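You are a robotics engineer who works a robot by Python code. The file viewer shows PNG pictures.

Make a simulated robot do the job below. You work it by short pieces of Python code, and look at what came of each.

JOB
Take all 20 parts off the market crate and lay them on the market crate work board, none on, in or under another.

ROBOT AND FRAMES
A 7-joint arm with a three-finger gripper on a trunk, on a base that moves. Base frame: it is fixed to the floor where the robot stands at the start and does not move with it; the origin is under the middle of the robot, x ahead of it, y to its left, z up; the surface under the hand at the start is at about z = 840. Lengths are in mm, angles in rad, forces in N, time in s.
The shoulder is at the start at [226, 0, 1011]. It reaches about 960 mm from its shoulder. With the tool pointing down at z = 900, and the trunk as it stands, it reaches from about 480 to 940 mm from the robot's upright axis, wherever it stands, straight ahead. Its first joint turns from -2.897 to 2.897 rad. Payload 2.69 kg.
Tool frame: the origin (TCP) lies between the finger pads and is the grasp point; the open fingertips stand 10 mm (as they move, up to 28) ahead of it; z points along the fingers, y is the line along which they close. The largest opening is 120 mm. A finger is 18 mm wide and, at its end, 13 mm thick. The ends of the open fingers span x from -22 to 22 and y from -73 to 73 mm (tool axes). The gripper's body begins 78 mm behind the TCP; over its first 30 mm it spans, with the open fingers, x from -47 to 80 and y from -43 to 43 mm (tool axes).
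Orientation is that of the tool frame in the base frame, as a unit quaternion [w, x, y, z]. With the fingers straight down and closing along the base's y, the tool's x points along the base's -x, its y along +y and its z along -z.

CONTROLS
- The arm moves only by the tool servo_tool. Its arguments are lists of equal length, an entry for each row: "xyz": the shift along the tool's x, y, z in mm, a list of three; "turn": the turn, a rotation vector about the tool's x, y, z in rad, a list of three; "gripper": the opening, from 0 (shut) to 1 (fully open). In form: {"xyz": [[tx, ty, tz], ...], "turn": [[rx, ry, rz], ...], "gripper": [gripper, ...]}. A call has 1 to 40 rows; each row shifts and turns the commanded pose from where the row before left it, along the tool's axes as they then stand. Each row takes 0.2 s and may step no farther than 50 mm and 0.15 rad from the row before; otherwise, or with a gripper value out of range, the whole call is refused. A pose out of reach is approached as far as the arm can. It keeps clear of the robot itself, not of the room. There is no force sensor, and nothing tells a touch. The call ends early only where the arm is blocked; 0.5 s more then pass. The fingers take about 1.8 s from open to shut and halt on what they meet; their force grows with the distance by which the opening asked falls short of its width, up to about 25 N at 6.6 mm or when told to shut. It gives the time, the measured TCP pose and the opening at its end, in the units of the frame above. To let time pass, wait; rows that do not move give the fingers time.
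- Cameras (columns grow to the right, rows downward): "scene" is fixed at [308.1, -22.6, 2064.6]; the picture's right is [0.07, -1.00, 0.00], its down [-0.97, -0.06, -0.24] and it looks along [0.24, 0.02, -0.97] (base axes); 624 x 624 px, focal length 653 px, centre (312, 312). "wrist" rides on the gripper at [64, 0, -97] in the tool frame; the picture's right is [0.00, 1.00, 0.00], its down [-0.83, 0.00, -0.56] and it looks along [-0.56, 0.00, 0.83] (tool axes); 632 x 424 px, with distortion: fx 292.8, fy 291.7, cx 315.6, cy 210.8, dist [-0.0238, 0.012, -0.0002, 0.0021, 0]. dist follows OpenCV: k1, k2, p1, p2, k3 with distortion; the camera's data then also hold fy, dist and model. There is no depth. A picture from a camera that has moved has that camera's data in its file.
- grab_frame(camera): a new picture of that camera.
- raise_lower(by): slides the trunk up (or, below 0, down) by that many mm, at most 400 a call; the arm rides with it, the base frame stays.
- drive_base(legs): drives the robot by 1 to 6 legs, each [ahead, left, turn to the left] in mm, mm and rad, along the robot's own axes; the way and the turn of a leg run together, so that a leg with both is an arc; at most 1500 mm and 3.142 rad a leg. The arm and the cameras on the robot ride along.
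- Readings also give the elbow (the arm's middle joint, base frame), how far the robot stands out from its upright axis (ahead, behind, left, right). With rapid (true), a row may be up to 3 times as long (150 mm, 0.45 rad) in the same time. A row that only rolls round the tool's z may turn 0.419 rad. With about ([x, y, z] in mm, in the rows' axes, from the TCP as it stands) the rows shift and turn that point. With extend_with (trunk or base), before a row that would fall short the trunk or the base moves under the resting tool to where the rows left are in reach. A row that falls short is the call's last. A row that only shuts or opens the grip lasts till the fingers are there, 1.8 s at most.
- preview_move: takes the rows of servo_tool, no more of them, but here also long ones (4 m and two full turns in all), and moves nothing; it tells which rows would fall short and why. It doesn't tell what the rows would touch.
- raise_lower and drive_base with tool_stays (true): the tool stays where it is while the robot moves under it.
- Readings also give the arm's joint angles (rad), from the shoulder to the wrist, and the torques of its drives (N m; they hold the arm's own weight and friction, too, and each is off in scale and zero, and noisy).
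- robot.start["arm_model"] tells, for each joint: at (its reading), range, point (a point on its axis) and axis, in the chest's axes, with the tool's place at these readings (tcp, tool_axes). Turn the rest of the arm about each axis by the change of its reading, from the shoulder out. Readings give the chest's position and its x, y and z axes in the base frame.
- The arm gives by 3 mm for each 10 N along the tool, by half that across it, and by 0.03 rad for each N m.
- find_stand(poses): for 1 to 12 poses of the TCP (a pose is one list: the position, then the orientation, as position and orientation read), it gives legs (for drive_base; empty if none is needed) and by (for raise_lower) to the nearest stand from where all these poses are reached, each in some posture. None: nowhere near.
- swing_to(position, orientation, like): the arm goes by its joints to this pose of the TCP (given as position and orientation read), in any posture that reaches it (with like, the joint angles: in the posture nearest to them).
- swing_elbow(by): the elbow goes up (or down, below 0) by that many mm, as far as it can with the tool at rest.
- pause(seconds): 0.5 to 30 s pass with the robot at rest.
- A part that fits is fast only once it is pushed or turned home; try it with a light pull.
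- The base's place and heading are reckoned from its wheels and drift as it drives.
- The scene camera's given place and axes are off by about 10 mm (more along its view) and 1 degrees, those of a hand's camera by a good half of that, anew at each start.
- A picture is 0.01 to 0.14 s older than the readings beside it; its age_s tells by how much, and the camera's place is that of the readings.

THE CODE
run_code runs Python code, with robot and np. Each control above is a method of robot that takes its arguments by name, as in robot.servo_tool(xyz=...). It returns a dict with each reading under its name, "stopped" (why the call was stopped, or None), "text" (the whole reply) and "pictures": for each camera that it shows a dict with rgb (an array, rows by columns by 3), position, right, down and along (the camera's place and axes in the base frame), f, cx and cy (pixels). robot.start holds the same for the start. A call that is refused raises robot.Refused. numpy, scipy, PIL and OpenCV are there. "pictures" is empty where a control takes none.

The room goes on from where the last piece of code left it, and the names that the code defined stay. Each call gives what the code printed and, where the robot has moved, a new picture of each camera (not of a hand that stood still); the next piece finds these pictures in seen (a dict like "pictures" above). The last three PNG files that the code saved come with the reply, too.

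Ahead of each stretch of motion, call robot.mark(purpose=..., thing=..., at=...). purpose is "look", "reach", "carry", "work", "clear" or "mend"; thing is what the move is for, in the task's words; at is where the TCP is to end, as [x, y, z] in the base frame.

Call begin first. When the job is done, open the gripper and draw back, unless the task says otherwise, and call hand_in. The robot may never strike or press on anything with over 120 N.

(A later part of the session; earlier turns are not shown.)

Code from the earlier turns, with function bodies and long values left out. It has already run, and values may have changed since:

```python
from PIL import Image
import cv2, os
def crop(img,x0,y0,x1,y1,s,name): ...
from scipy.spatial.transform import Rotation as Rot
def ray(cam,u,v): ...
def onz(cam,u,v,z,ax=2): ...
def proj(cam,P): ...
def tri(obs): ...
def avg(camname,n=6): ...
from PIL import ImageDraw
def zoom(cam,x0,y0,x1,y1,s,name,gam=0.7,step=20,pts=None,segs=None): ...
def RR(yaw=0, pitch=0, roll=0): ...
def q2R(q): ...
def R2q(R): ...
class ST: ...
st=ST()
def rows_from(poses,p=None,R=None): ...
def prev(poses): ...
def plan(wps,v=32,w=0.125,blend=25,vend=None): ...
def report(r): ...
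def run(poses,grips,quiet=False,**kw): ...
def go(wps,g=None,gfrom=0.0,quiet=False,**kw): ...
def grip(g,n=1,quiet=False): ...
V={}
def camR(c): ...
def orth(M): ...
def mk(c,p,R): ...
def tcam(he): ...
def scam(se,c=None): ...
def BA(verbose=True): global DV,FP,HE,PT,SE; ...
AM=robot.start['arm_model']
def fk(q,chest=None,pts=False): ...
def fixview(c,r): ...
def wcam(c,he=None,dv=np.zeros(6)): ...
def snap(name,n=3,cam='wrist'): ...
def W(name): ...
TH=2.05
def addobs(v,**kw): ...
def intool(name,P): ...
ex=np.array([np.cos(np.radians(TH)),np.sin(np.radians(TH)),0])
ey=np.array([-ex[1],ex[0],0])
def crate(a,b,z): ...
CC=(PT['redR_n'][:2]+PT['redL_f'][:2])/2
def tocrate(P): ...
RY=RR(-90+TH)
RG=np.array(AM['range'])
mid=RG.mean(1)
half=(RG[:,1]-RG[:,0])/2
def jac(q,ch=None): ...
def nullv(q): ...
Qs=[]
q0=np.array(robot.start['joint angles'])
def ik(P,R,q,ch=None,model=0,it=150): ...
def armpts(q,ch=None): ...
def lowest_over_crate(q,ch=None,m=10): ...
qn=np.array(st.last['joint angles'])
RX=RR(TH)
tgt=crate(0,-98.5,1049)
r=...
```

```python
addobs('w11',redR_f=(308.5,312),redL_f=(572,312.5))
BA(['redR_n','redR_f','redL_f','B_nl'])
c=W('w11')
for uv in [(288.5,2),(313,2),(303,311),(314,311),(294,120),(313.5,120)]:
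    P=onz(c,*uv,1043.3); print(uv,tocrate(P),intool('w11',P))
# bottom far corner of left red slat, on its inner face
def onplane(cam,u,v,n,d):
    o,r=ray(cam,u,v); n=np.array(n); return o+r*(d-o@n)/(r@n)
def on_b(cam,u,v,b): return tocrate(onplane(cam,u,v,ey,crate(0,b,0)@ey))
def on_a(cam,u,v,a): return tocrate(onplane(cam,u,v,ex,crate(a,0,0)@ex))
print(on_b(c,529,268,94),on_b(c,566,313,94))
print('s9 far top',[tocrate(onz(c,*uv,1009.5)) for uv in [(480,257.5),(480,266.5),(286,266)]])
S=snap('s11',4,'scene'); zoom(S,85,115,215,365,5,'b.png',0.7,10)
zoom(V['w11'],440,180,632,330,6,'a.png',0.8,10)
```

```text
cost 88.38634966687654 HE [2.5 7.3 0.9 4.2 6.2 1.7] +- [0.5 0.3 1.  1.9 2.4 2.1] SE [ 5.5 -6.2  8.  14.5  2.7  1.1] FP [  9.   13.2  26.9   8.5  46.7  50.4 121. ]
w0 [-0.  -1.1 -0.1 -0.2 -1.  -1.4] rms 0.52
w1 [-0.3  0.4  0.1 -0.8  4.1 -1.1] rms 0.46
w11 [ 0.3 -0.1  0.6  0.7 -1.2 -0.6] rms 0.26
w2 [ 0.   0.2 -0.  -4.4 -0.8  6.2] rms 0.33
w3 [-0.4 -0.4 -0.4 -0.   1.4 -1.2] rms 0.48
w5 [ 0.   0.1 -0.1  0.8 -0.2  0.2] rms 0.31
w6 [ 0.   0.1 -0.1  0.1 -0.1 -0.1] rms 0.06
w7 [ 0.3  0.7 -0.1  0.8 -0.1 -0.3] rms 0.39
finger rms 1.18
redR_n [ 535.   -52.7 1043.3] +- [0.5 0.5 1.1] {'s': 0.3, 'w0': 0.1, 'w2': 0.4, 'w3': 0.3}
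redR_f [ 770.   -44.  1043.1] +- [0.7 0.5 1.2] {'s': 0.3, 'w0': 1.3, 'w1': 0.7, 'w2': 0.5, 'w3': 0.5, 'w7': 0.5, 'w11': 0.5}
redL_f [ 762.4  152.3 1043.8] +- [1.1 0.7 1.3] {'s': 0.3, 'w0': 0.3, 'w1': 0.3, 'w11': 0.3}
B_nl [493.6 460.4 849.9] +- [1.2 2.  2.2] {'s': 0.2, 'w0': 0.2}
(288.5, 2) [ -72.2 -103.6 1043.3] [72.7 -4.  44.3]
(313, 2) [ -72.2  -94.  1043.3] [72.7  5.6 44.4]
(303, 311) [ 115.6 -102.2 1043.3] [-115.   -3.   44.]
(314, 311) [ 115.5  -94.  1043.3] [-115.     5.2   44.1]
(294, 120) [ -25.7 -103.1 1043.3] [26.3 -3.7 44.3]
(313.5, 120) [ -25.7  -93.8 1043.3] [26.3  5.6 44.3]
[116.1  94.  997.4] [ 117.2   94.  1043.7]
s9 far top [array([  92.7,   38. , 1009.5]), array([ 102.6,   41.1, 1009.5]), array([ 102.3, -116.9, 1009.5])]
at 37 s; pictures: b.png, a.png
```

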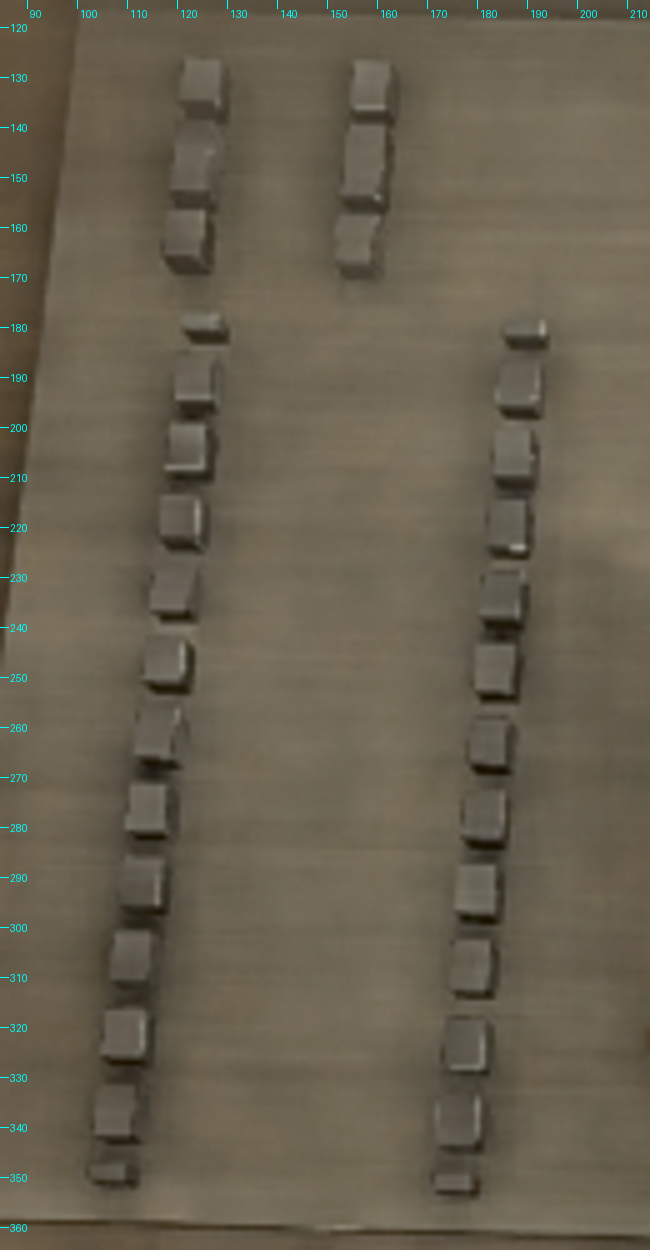

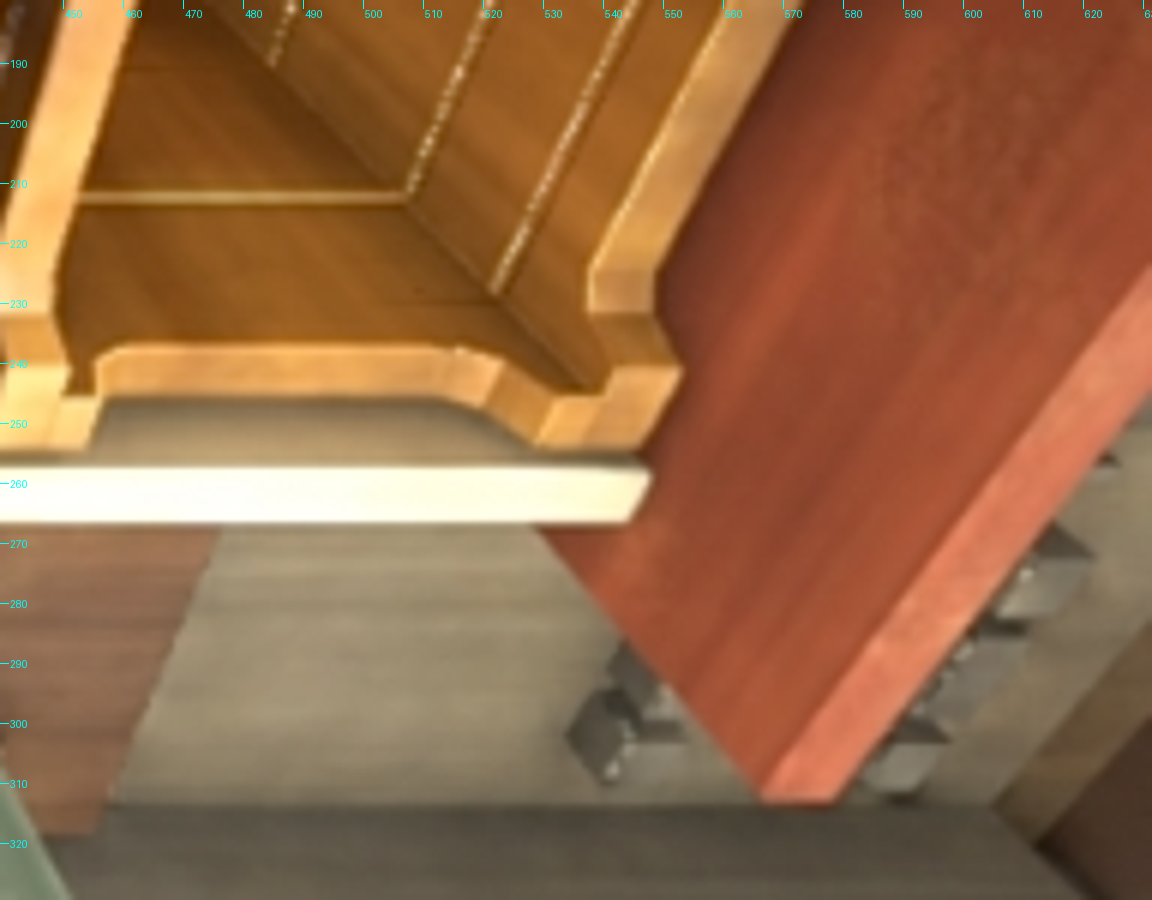

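```python
c=W('w0')
print('red bottom',on_a(c,129,113,-117.5),on_a(c,336,104,-117.5),on_b(c,131,113,-94))
tgt=crate(0,-97.7,1049)
r=go([(tgt,RX)],v=16,quiet=True)
r=grip(0.0)
robot.mark(purpose='carry',thing='right red slat',at=crate(-115,282,916).tolist())
r=go([(crate(0,-97.7,1085),RX,0,10),(crate(0,-97.7,1120),RX,0,20)])
snap('w12'); zoom(V['w12'],0,0,632,424,2,'a.png',0.9,50)
```

```text
red bottom [-117.5 -100.4  984.4] [-117.5   98.2  984. ] [-119.1  -94.   991.4]
t 38.5 pos [ 653.4  -49.  1049.8] err [ 0.7 -1.4  0.8] rot err mrad [-0.1  6.   0.2] open 9.5 stopped None
  q [1.101, 1.906, -1.159, 1.82, -1.124, 1.864, -2.321] elbow [408.0, -285.4, 1167.5] trunk [-612.0, 1.0] base [5.3, -1.1, 0.001] tq [-0.83, 14.85, 9.31, -2.49, -0.09, -0.05, 0.04]
t 40.3 pos [ 654.9  -47.5 1119.4] err [ 2.2  0.1 -0.6] rot err mrad [-0.   2.   0.2] open 9.5 stopped None
  q [1.058, 1.997, -1.08, 1.663, -1.056, 1.972, -2.358] elbow [413.2, -261.5, 1197.8] trunk [-612.0, 1.0] base [5.3, -1.1, 0.001] tq [-0.76, 15.28, 8.66, -2.58, -0.14, 0.01, 0.05]
w12 tool est - cmd [ 1.2 -0.1 -0.2] [0.6 2.9 1.4]
at 40 s; pictures: scene, wrist, a.png
```

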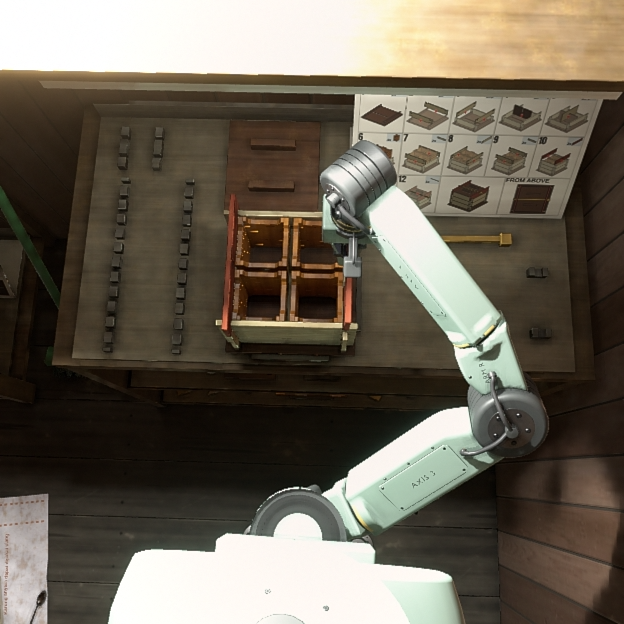

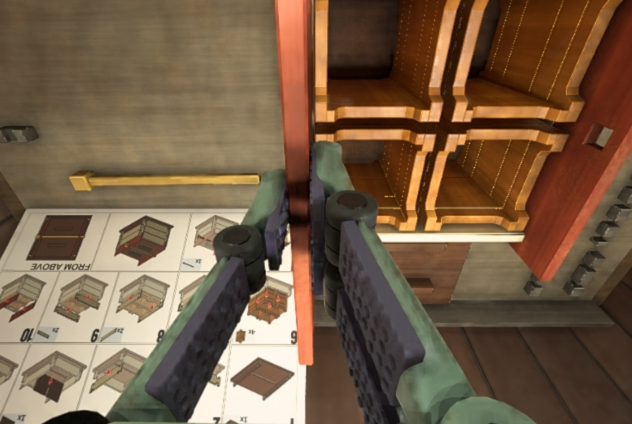

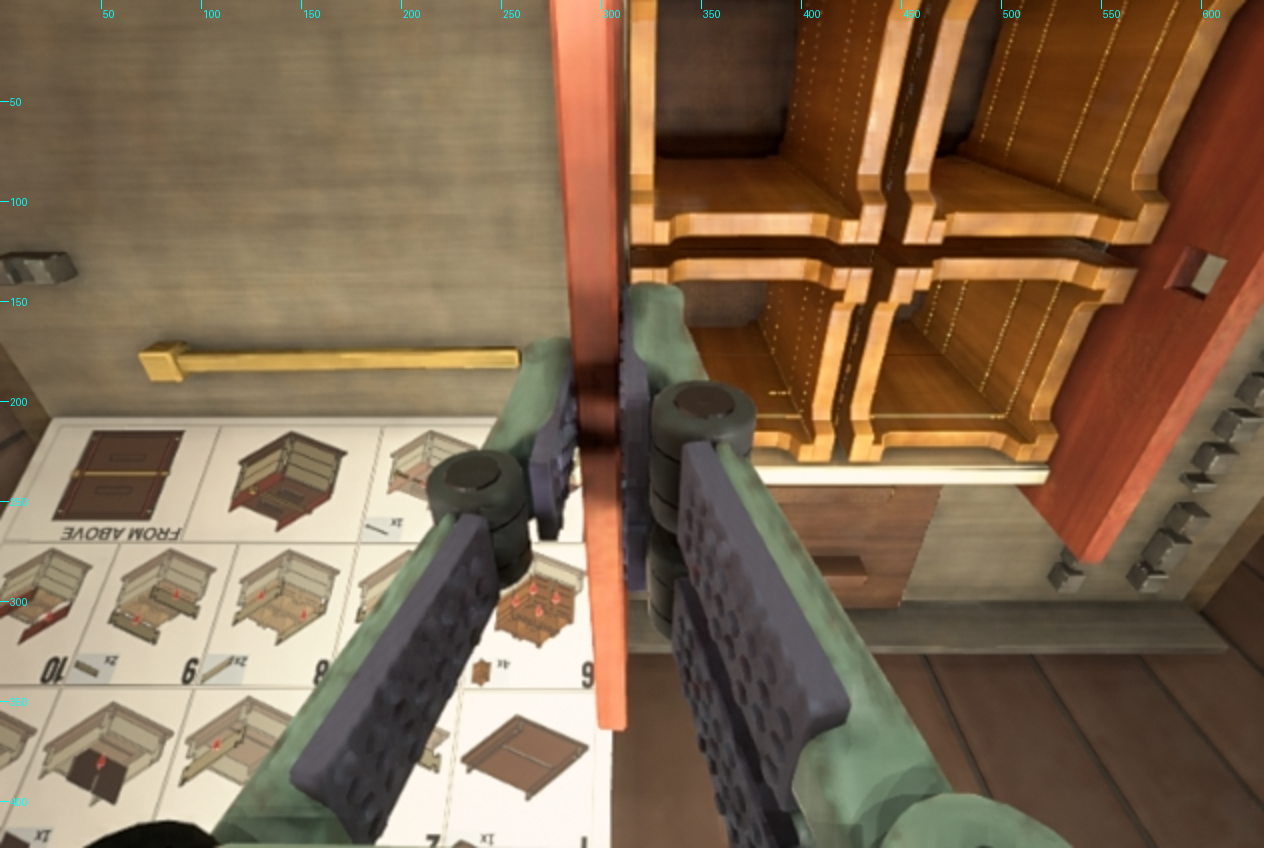

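```python
wps=[(crate(-70,262,1122),RY,45),(crate(-115,282,1000),RY,30),(crate(-115,282,942),RY,0,20)]
print(prev([(w[0],w[1]) for w in wps]))
r=go(wps,v=34)
print(lowest_over_crate(np.array(r['joint angles'])))
snap('w13'); zoom(V['w13'],0,0,632,424,2,'a.png',0.8,50)
```

```text
every row is in reach
t 44.8 pos [525.6 327.6 940.7] err [ 1.4 -0.1 -1.3] rot err mrad [2.8 2.9 1. ] open 9.5 stopped None
  q [0.197, 1.909, -1.419, 1.937, -1.201, 1.581, 0.162] elbow [564.7, -29.2, 1159.1] trunk [-612.0, 1.0] base [5.3, -1.1, 0.001] tq [-0.44, 14.74, 10.09, -2.76, -0.06, -0.06, -0.03]
[1087.3 1112.3 1135.7 1103.4]
w13 tool est - cmd [ 1.  -0.3 -1.8] [2.8 1.6 1.5]
at 45 s; pictures: scene, wrist, a.png
```

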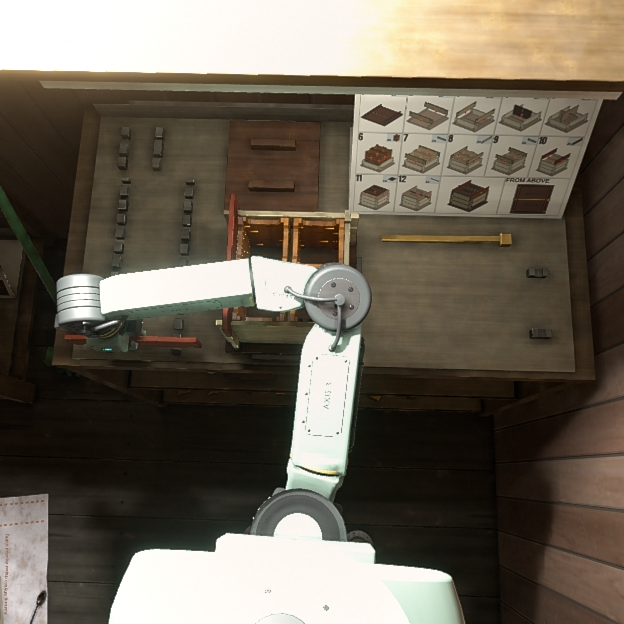

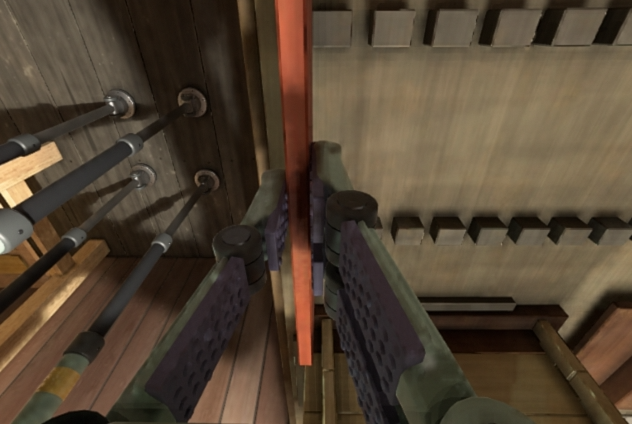

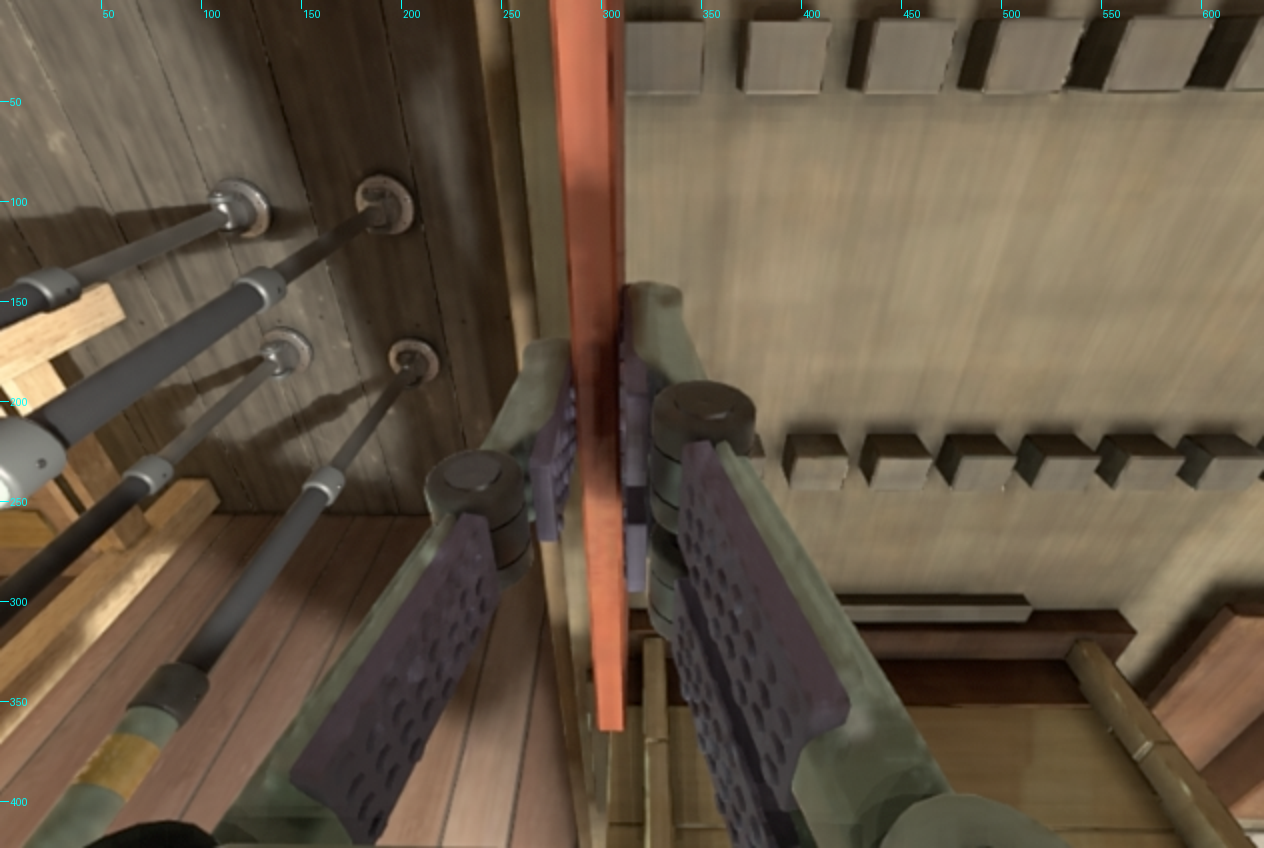

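```python
def ortho(c,z,a0,a1,b0,b1,res=0.2):
    A,B=np.meshgrid(np.arange(a0,a1,res),np.arange(b1,b0,-res))
    P=np.array([CC[0],CC[1],z])+A[...,None]*ex+B[...,None]*ey
    uv=proj(c,P.reshape(-1,3)).reshape(A.shape+(2,)).astype(np.float32)
    return cv2.remap(c['rgb'],uv[...,0],uv[...,1],cv2.INTER_CUBIC)
def showortho(c,z,a0,a1,b0,b1,name,res=0.2,gam=0.8,al=(),bl=(),step=10):
    im=Image.fromarray((255*(ortho(c,z,a0,a1,b0,b1,res)/255.)**gam).astype(np.uint8)); d=ImageDraw.Draw(im)
    for a in range(int(np.ceil(a0/step))*step,int(a1),step): X=(a-a0)/res; d.line([X,0,X,8],fill=(0,255,255)); d.text((X+2,8),str(a),fill=(0,255,255))
    for b in range(int(np.ceil(b0/step))*step,int(b1),step): Y=(b1-b)/res; d.line([0,Y,8,Y],fill=(0,255,255)); d.text((10,Y-5),str(b),fill=(0,255,255))
    for a in al:
        X=(a-a0)/res
        for Y in range(0,im.size[1],12): d.line([X,Y,X,Y+4],fill=(0,255,0))
    for b in bl:
        Y=(b1-b)/res
        for X in range(0,im.size[0],12): d.line([X,Y,X+4,Y],fill=(0,255,0))
    im.save(name)
zoom(V['w13'],270,0,480,70,6,'a.png',0.8,10); zoom(V['w13'],370,195,600,265,5.5,'b.png',0.8,10)
showortho(W('w13'),866,-140,100,195,365,'c.png')
print(tocrate(V['w13']['mp']))
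```

```text
[-114.   281.7  940.2]
at 45 s; pictures: a.png, b.png, c.png
```

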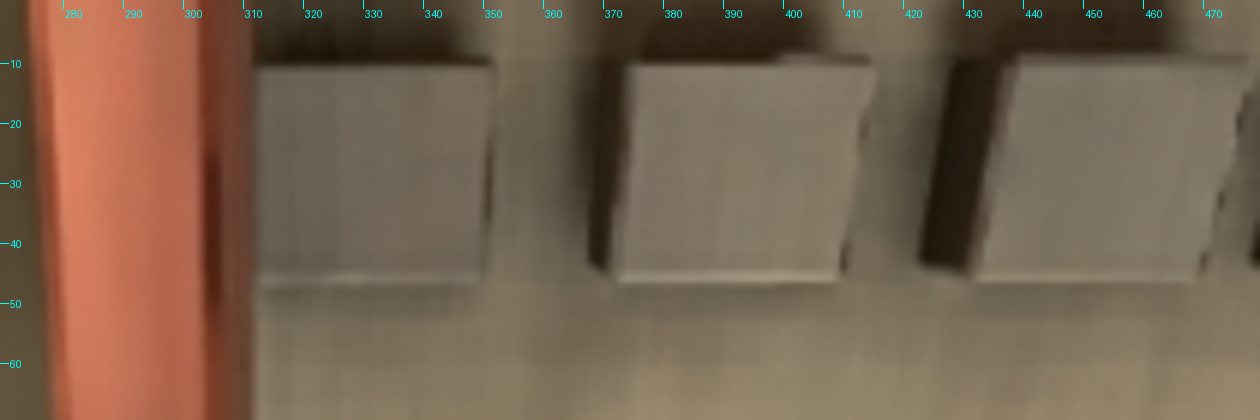

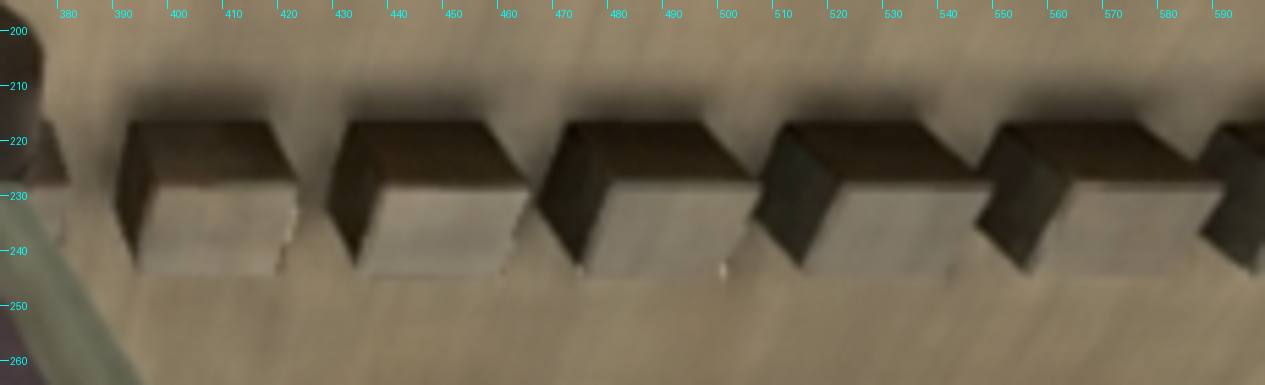

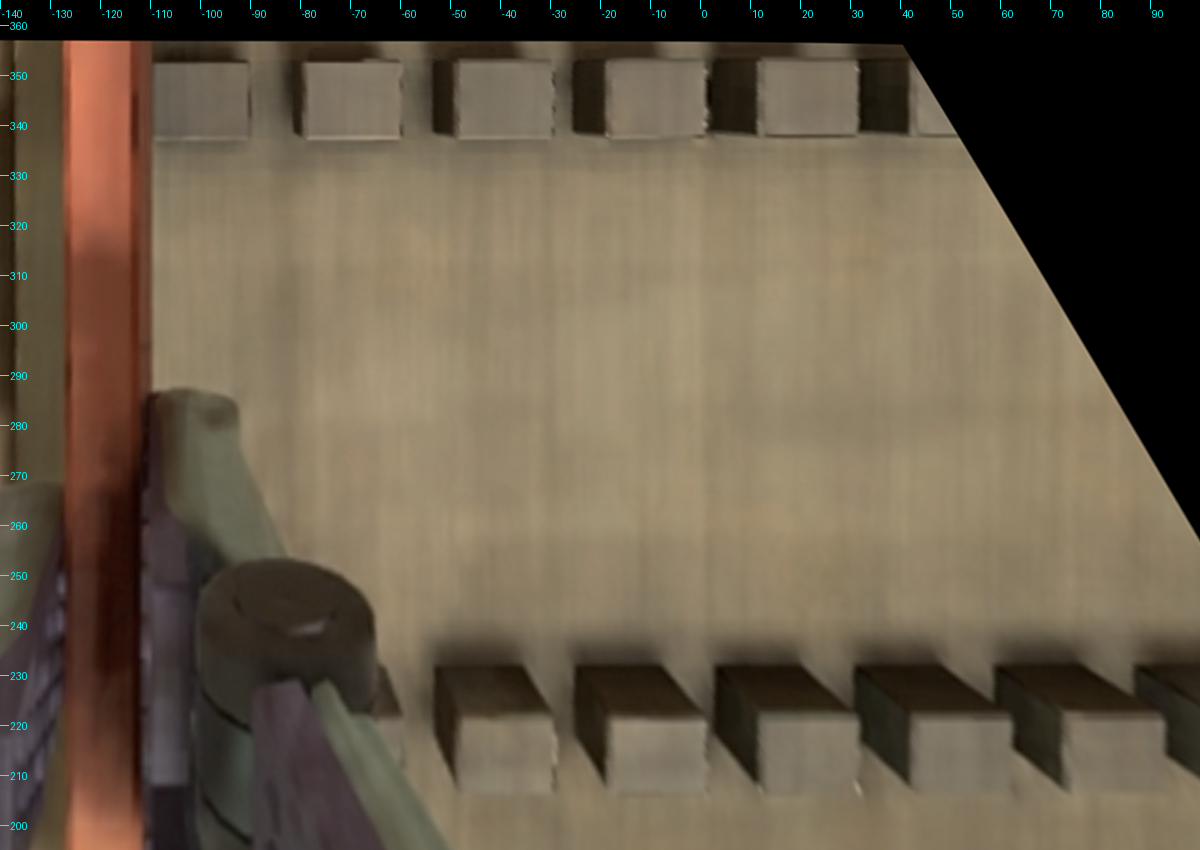

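```python
from scipy.ndimage import gaussian_filter1d
PITCH=30.4; A1=-115.35; ZB=866
def profile(c,z,a0,a1,b0,b1,res=0.1):
    o=ortho(c,z,a0,a1,b0,b1,res).astype(float).mean(2).mean(0); return a0+np.arange(len(o))*res,o
def edge(A,o,a,w,sign):
    g=gaussian_filter1d(o,2.5,order=1)*sign; m=np.where(abs(A-a)<w)[0]; i=m[np.argmax(g[m])]
    j=np.arange(max(i-7,0),min(i+8,len(g))); ww=np.clip(g[j]-0.5*g[i],0,None)
    return float((A[j]*ww).sum()/max(ww.sum(),1e-9)),float(g[i])
def slotmeas(name,k,show=True,js=(1,2,3,4),js2=(2,3,4,5,6)):
    c=W(name); ak=A1+k*PITCH; out=[]
    for (b0,b1),J in (((341,349),js),((211,218),js2)):
        A,o=profile(c,ZB,ak-20,ak+215,b0,b1); J=[j for j in J if k+j<=11]
        E=[edge(A,o,ak+5.3+j*PITCH,3.5,1) for j in J]
        out.append((J,np.array([e[0] for e in E])))
        print(' row',b0,[round(e[0]-ak-j*PITCH,2) for e,j in zip(E,J)],[round(e[1],1) for e in E])
    m=V[name]; t=tocrate(m['mp']); print(' tool a-ak %.2f b %.1f z %.1f'%(t[0]-ak,t[1],t[2]))
    res=[]
    for J,E in out:
        if len(J)>=3: f=np.polyfit(J,E,1); res.append(f[1]); print('  wall at %.2f from tool, pitch %.2f'%(f[1]-t[0],f[0]))
    if show: showortho(c,ZB,ak-45,ak+135,200,362,'c.png',0.17,al=[t[0]-4.75,t[0]+4.75]+[ak+5.3+j*PITCH for j in range(1,4)])
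    return res
print(slotmeas('w13',0))
c=W('w13'); A,o=profile(c,875.7,-135,-100,341,349); print([ (round(a,1),int(v)) for a,v in zip(A[::4],o[::4])])
showortho(W('w0'),866,-140,330,190,370,'a.png',0.38)
```

```text
row 341 [6.13, 5.27, 5.13, 5.1] [4.3, 4.6, 5.5, 5.8]
 row 211 [5.58, 5.4, 5.35, 5.33, 5.28] [3.9, 4.6, 3.9, 3.8, 4.2]
 tool a-ak 1.35 b 281.7 z 940.2
  wall at 4.87 from tool, pitch 30.07
  wall at 4.31 from tool, pitch 30.33
[np.float64(-109.13085708498727), np.float64(-109.69716893456032)]
[(np.float64(-135.0), 44), (np.float64(-134.6), 48), (np.float64(-134.2), 50), (np.float64(-133.8), 51), (np.float64(-133.4), 50), (np.float64(-133.0), 50), (np.float64(-132.6), 49), (np.float64(-132.2), 48), (np.float64(-131.8), 48), (np.float64(-131.4), 48), (np.float64(-131.0), 48), (np.float64(-130.6), 48), (np.float64(-130.2), 48), (np.float64(-129.8), 48), (np.float64(-129.4), 49), (np.float64(-129.0), 49), (np.float64(-128.6), 48), (np.float64(-128.2), 47), (np.float64(-127.8), 46), (np.float64(-127.4), 45), (np.float64(-127.0), 43), (np.float64(-126.6), 45), (np.float64(-126.2), 57), (np.float64(-125.8), 65), (np.float64(-125.4), 67), (np.float64(-125.0), 87), (np.float64(-124.6), 120), (np.float64(-124.2), 132), (np.float64(-123.8), 130), (np.float64(-123.4), 129), (np.float64(-123.0), 128), (np.float64(-122.6), 127), (np.float64(-122.2), 125), (np.float64(-121.8), 123), (np.float64(-121.4), 121), (np.float64(-121.0), 119), (np.float64(-120.6), 117), (np.float64(-120.2), 115), (np.float64(-119.8), 113), (np.float64(-119.4), 112), (np.float64(-119.0), 111), (np.float64(-118.6), 110), (np.float64(-118.2), 109), (np.float64(-117.8), 107), (np.float64(-117.4), 105), (np.float64(-117.0), 103), (np.float64(-116.6), 101), (np.float64(-116.2), 101), (np.float64(-115.8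), 100), (np.float64(-115.4), 101), (np.float64(-115.0), 101), (np.float64(-114.6), 101), (np.float64(-114.2), 99), (np.float64(-113.8), 81), (np.float64(-113.4), 52), (np.float64(-113.0), 35), (np.float64(-112.6), 35), (np.float64(-112.2), 39), (np.float64(-111.8), 50), (np.float64(-111.4), 55), (np.float64(-111.0), 53), (np.float64(-110.6), 52), (np.float64(-110.2), 52), (np.float64(-109.8), 50), (np.float64(-109.4), 55), (np.float64(-109.0), 63), (np.float64(-108.6), 71), (np.float64(-108.2), 74), (np.float64(-107.8), 73), (np.float64(-107.4), 72), (np.float64(-107.0), 72), (np.float64(-106.6), 71), (np.float64(-106.2), 73), (np.float64(-105.8), 75), (np.float64(-105.4), 75), (np.float64(-105.0), 75), (np.float64(-104.6), 75), (np.float64(-104.2), 75), (np.float64(-103.8), 75), (np.float64(-103.4), 75), (np.float64(-103.0), 77), (np.float64(-102.6), 79), (np.float64(-102.2), 80), (np.float64(-101.8), 80), (np.float64(-101.4), 80), (np.float64(-101.0), 80), (np.float64(-100.6), 79), (np.float64(-100.2), 79)]
at 45 s; pictures: c.png, a.png
```

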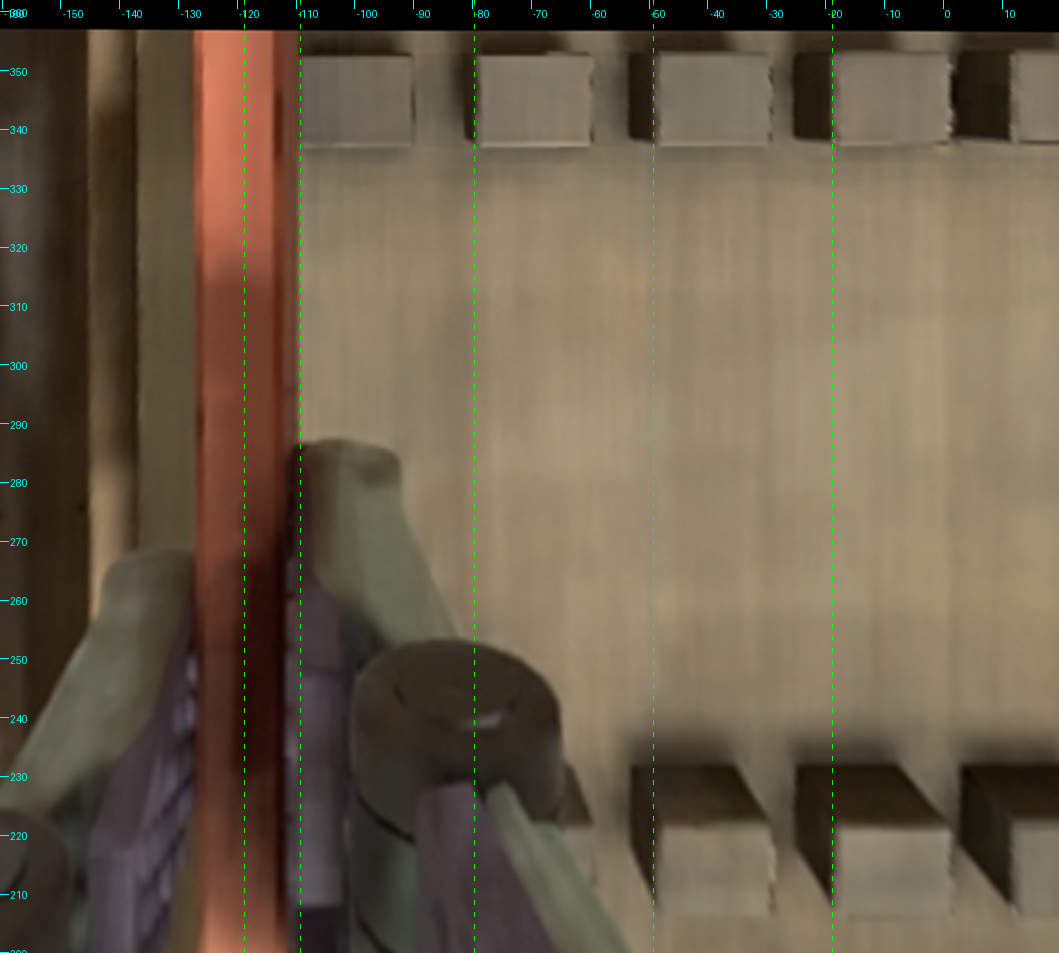

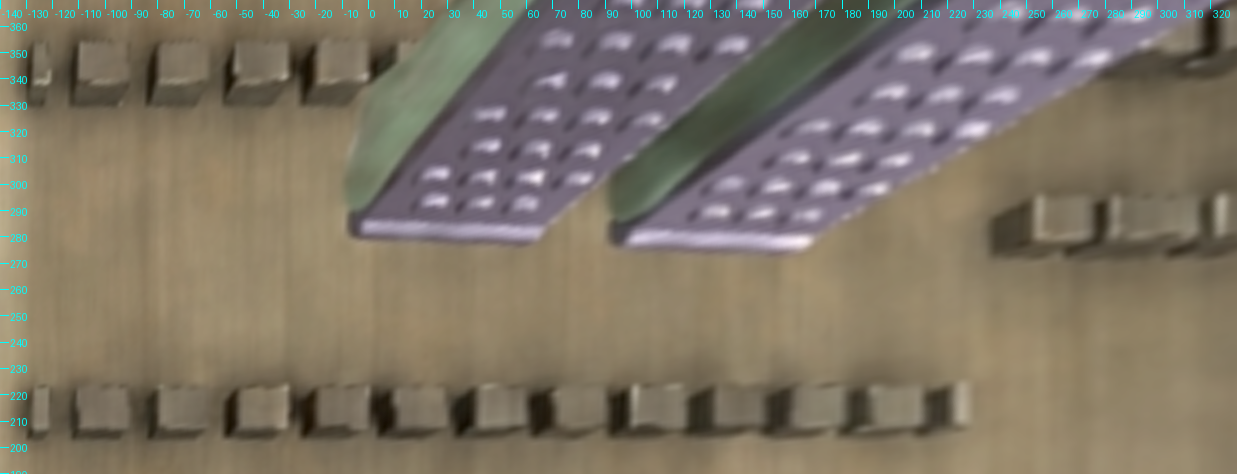

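```python
r=go([(crate(-116.3,281,935),RY,2),(crate(-116.3,281,926),RY)],v=6)
snap('w14'); print(slotmeas('w14',0))
```

```text
t 45.9 pos [524.7 325.4 925.2] err [ 1.8 -1.3 -0.8] rot err mrad [2.8 2.9 1. ] open 9.5 stopped None
  q [0.199, 1.894, -1.445, 1.96, -1.225, 1.559, 0.171] elbow [565.2, -32.8, 1151.9] trunk [-612.0, 1.0] base [5.3, -1.1, 0.001] tq [-0.83, 14.76, 10.17, -1.96, -0.16, -0.11, 0.06]
w14 tool est - cmd [ 1.1 -1.  -1.3] [1.7 1.  2.3]
 row 341 [5.71, 4.61, 4.37, 4.19] [4.5, 4.3, 5.8, 6.1]
 row 211 [5.06, 4.94, 4.64, 4.53, 4.38] [3.2, 4.3, 4.1, 3.7, 3.9]
 tool a-ak 0.07 b 279.9 z 924.7
  wall at 5.85 from tool, pitch 29.92
  wall at 5.34 from tool, pitch 30.22
[np.float64(-109.42991725974035), np.float64(-109.93485821368951)]
at 46 s; pictures: scene, wrist, c.png
```

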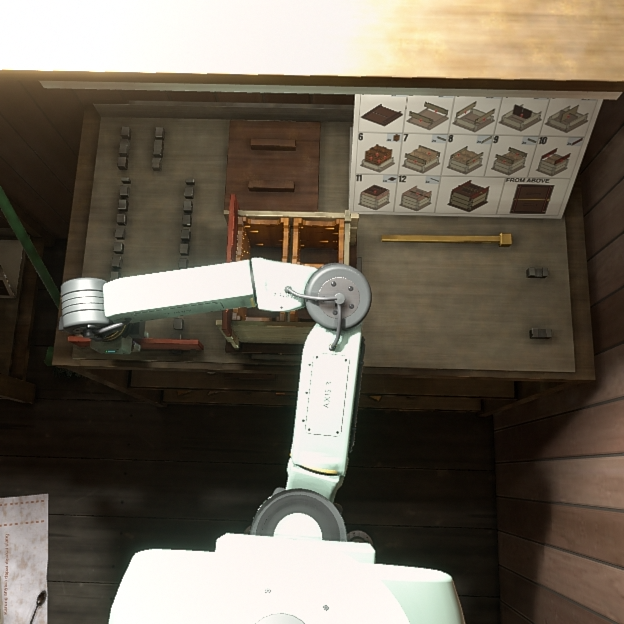

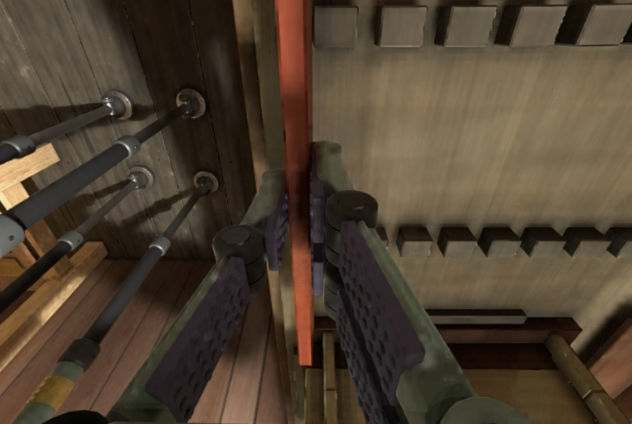

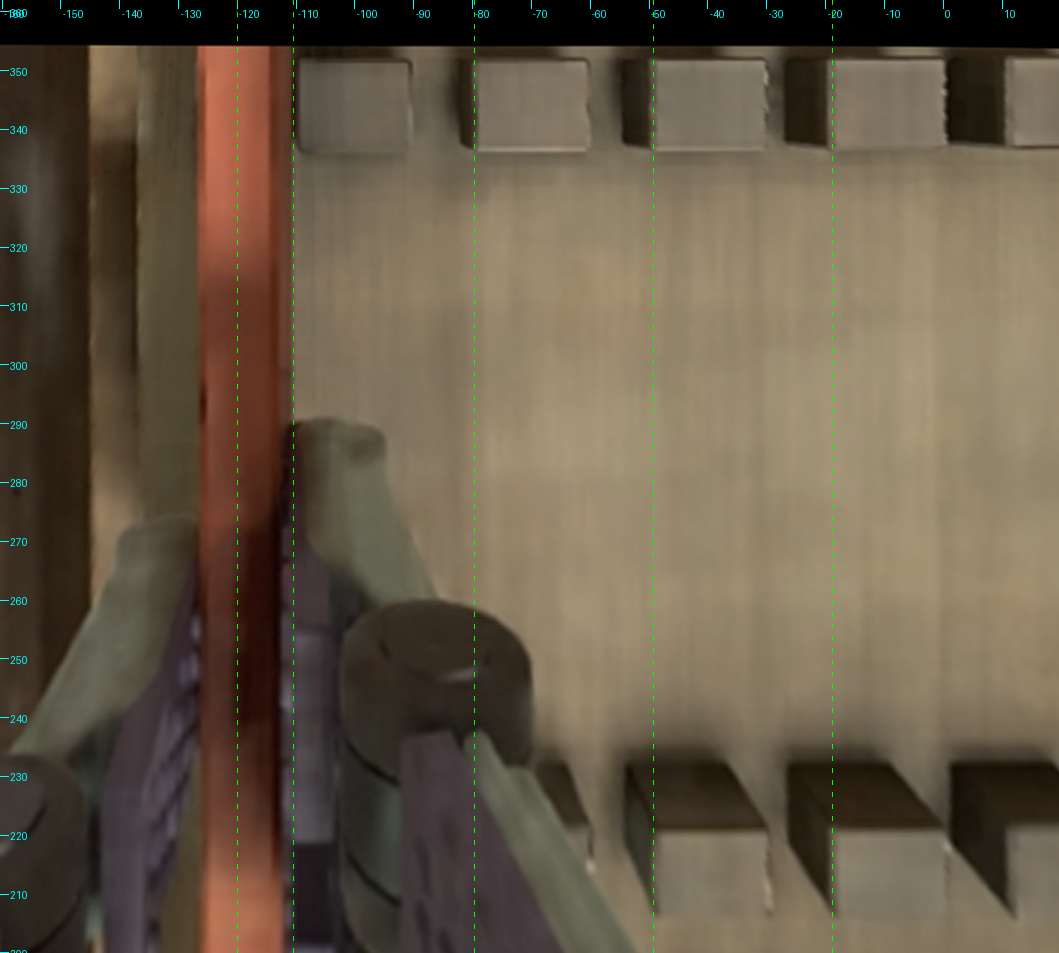

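```python
r=go([(crate(-116.3,281,915),RY)],v=8)
robot.mark(purpose='clear',thing='right red slat',at=crate(-116,281,960).tolist())
r=grip(17/120)
snap('w15'); print(slotmeas('w15',0))
```

```text
t 46.8 pos [524.3 325.9 915.1] err [ 1.4 -0.8  0.1] rot err mrad [2.8 2.9 1. ] open 9.5 stopped None
  q [0.201, 1.881, -1.461, 1.97, -1.241, 1.545, 0.176] elbow [566.5, -32.5, 1149.7] trunk [-612.0, 1.0] base [5.3, -1.1, 0.001] tq [-1.21, 14.85, 9.38, -1.77, 0.17, 0.02, 0.04]
t 47.3 pos [524.1 325.9 915. ] err [ 1.2 -0.8  0. ] rot err mrad [2.8 2.9 1. ] open 16.6 stopped None
  q [0.201, 1.881, -1.461, 1.972, -1.241, 1.545, 0.178] elbow [566.5, -32.5, 1149.7] trunk [-612.0, 1.0] base [5.3, -1.1, 0.001] tq [-0.44, 14.4, 9.85, -1.82, -0.09, -0.02, 0.01]
w15 tool est - cmd [ 0.2 -1.2 -0.4] [1.5 2.5 1.2]
 row 341 [5.37, 4.32, 4.23, 4.15] [5.1, 4.6, 6.1, 6.2]
 row 211 [5.81, 4.68, 4.44, 4.44, 4.36] [3.1, 4.0, 5.9, 4.5, 4.1]
 tool a-ak -0.75 b 279.8 z 914.6
  wall at 6.20 from tool, pitch 30.03
  wall at 6.75 from tool, pitch 30.09
[np.float64(-109.90071544232778), np.float64(-109.34728504145068)]
at 47 s; pictures: scene, wrist, c.png
```

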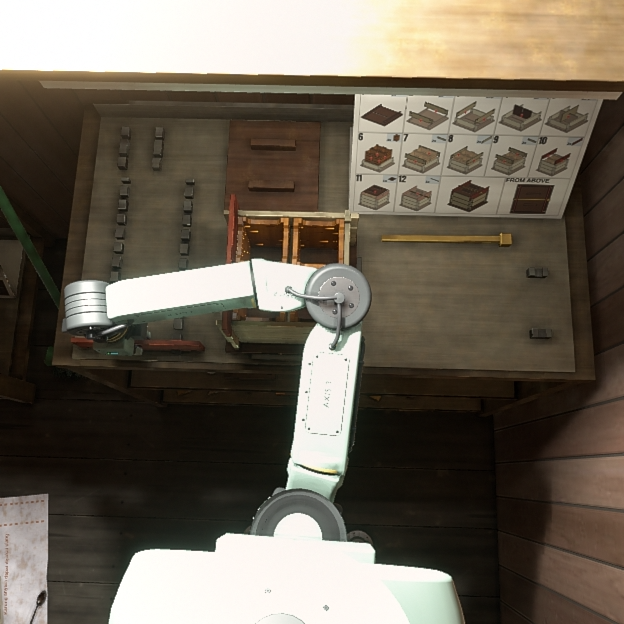

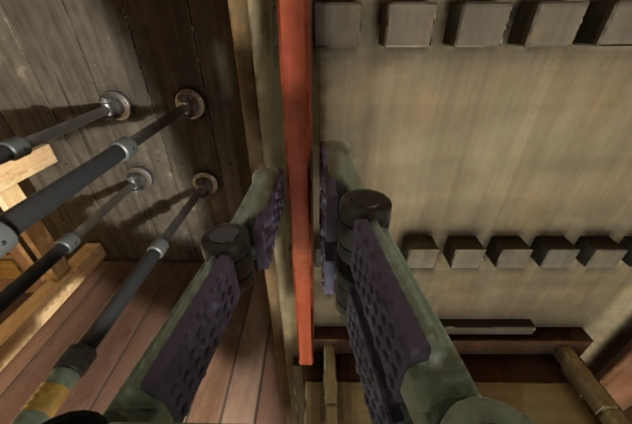

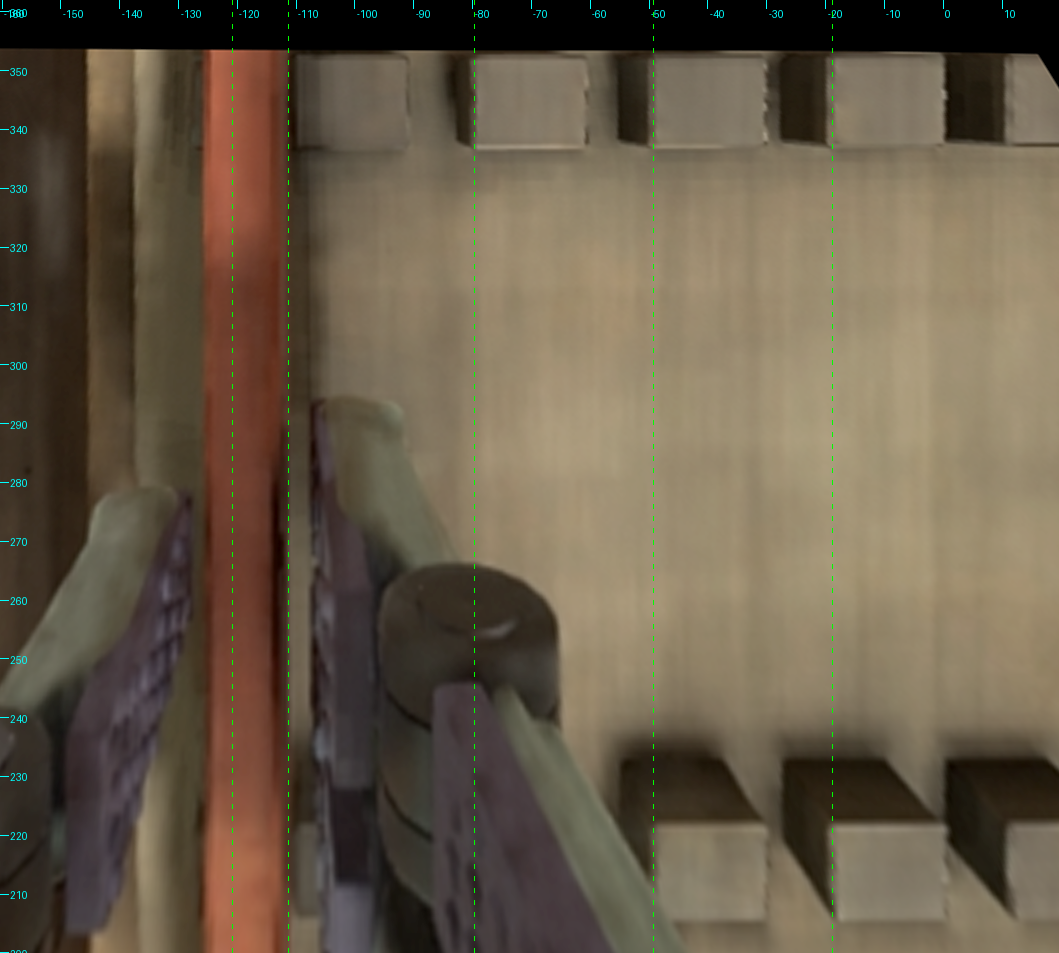

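```python
ZB=865.5; PITCH=30.33
def slot_a(k): return A1+k*PITCH
def slotmeas(name,k,show=True):
    c=W(name); ak=slot_a(k); t=tocrate(V[name]['mp']); walls=[]
    for (b0,b1),J in (((341,349),(2,3,4)),((211,218),(3,4,5,6))):
        A,o=profile(c,ZB,ak-20,ak+215,b0,b1); J=[j for j in J if k+j<=11]
        E=[edge(A,o,ak+5.0+j*PITCH,3.5,1) for j in J]
        d=np.array([e[0]-t[0]-j*PITCH for e,j in zip(E,J)])
        if len(J)>=3:
            f=np.polyfit(J,d,1); w=0.5*f[1]+0.5*d.mean()
        elif len(J): w=d.mean()
        else: w=np.nan
        walls.append(w); print(' row',b0,np.round(d,2).tolist(),[round(e[1],1) for e in E],'wall %.2f'%w)
    print(' tool a-ak %.2f b %.1f z %.1f'%(t[0]-ak,t[1],t[2]))
    if show: showortho(c,ZB,ak-45,ak+135,200,362,'c.png',0.17,al=[t[0]-4.75,t[0]+4.75]+[t[0]+5+j*PITCH for j in range(1,4)])
    return walls
for n in ('w13','w14','w15'): slotmeas(n,0,False)
def cur(): return tocrate(st.p)
def fetch(name,a,b,R,ztop,zsafe,depth=22,via=None):
    zg=ztop+27-depth+1; c0=cur(); tgt=crate(a-0.4,b+0.7,zg)
    robot.mark(purpose='reach',thing=name,at=tgt.tolist())
    w=[(crate(c0[0],c0[1],c0[2]+60),st.R,22,22)]+(via if via is not None else [(crate(c0[0]*0.7+a*0.3,c0[1]-45,zsafe),orth(st.R*0.7+R*0.3),40)])
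    w+=[(crate(a-0.4,b+0.7,zsafe),R,22),(tgt,R,0,16)]
    ps=plan(w,v=34); run(ps,[st.g if i<4 else 0.2 for i in range(len(ps))],quiet=True)
    r=grip(0.0); st.zg=zg
    assert 8.3<r['opening']<10.8, r['opening']
def carry(name,k,hang,zsafe,lift=34,via=None):
    c0=cur(); ak=slot_a(k)-1.0
    robot.mark(purpose='carry',thing=name,at=crate(ak,280.7,850+hang).tolist())
    w=[(crate(c0[0],c0[1],c0[2]+lift),st.R,0,12),(crate(c0[0],c0[1],zsafe),st.R,12,22)]
    w+=via if via is not None else [(crate(ak*0.8+c0[0]*0.2,266,zsafe),RY,40)]
    w+=[(crate(ak,280.7,865.5+hang+62),RY,25),(crate(ak,280.7,865.5+hang+7),RY,0,18)]
    r=go(w,v=34); print('arm lowest over crate',lowest_over_crate(np.array(r['joint angles'])))
    snap('k%d'%k); return slotmeas('k%d'%k,k)
fetch('left red slat',0,98.3,RX,1043.5,1100)
carry('left red slat',1,65,1100)
```

```text
row 341 [4.23, 4.24, 4.38] [4.6, 5.5, 5.8] wall 4.17
 row 211 [4.52, 4.63, 4.77, 4.87] [4.5, 4.0, 3.8, 4.1] wall 4.43
 tool a-ak 1.35 b 281.7 z 940.2
 row 341 [4.86, 4.79, 4.79] [4.3, 5.7, 6.1] wall 4.87
 row 211 [5.36, 5.22, 5.28, 5.32] [4.3, 4.2, 3.6, 3.9] wall 5.31
 tool a-ak 0.07 b 279.9 z 924.7
 row 341 [5.41, 5.5, 5.59] [4.5, 6.1, 6.2] wall 5.36
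 row 211 [5.93, 5.86, 6.05, 6.15] [4.0, 5.9, 4.5, 4.0] wall 5.80
 tool a-ak -0.75 b 279.8 z 914.6
t 52.5 pos [ 645.1  146.9 1049.9] err [-0.1 -2.1  0.4] rot err mrad [ 2.  -2.  -1.8] open 9.2 stopped None
  q [0.625, 1.913, -1.18, 1.768, -1.141, 1.859, -1.901] elbow [517.2, -171.6, 1167.0] trunk [-612.0, 1.0] base [5.3, -1.1, 0.001] tq [-0.72, 15.0, 9.24, -2.4, 0.0, -0.03, 0.04]
t 57.5 pos [552.8 327.7 935.9] err [-0.4  0.2 -1.6] rot err mrad [2.8 0.1 3.8] open 9.2 stopped None
  q [0.202, 1.899, -1.445, 1.874, -1.222, 1.585, 0.087] elbow [565.7, -32.1, 1152.4] trunk [-612.0, 1.0] base [5.3, -1.1, 0.001] tq [-0.14, 15.28, 10.32, -2.07, -0.08, -0.09, 0.04]
arm lowest over crate [1084.2 1108.2 1131.2 1099.8]
k1 tool est - cmd [-0.2 -0.  -1.2] [ 2.5 -0.7  3.8]
 row 341 [5.86, 5.86, 5.94] [5.8, 5.6, 6.0] wall 5.83
 row 211 [6.11, 6.15, 6.37, 6.46] [5.6, 4.8, 3.9, 4.5] wall 5.99
 tool a-ak -1.20 b 280.7 z 936.3
at 58 s; pictures: scene, wrist, c.png
```

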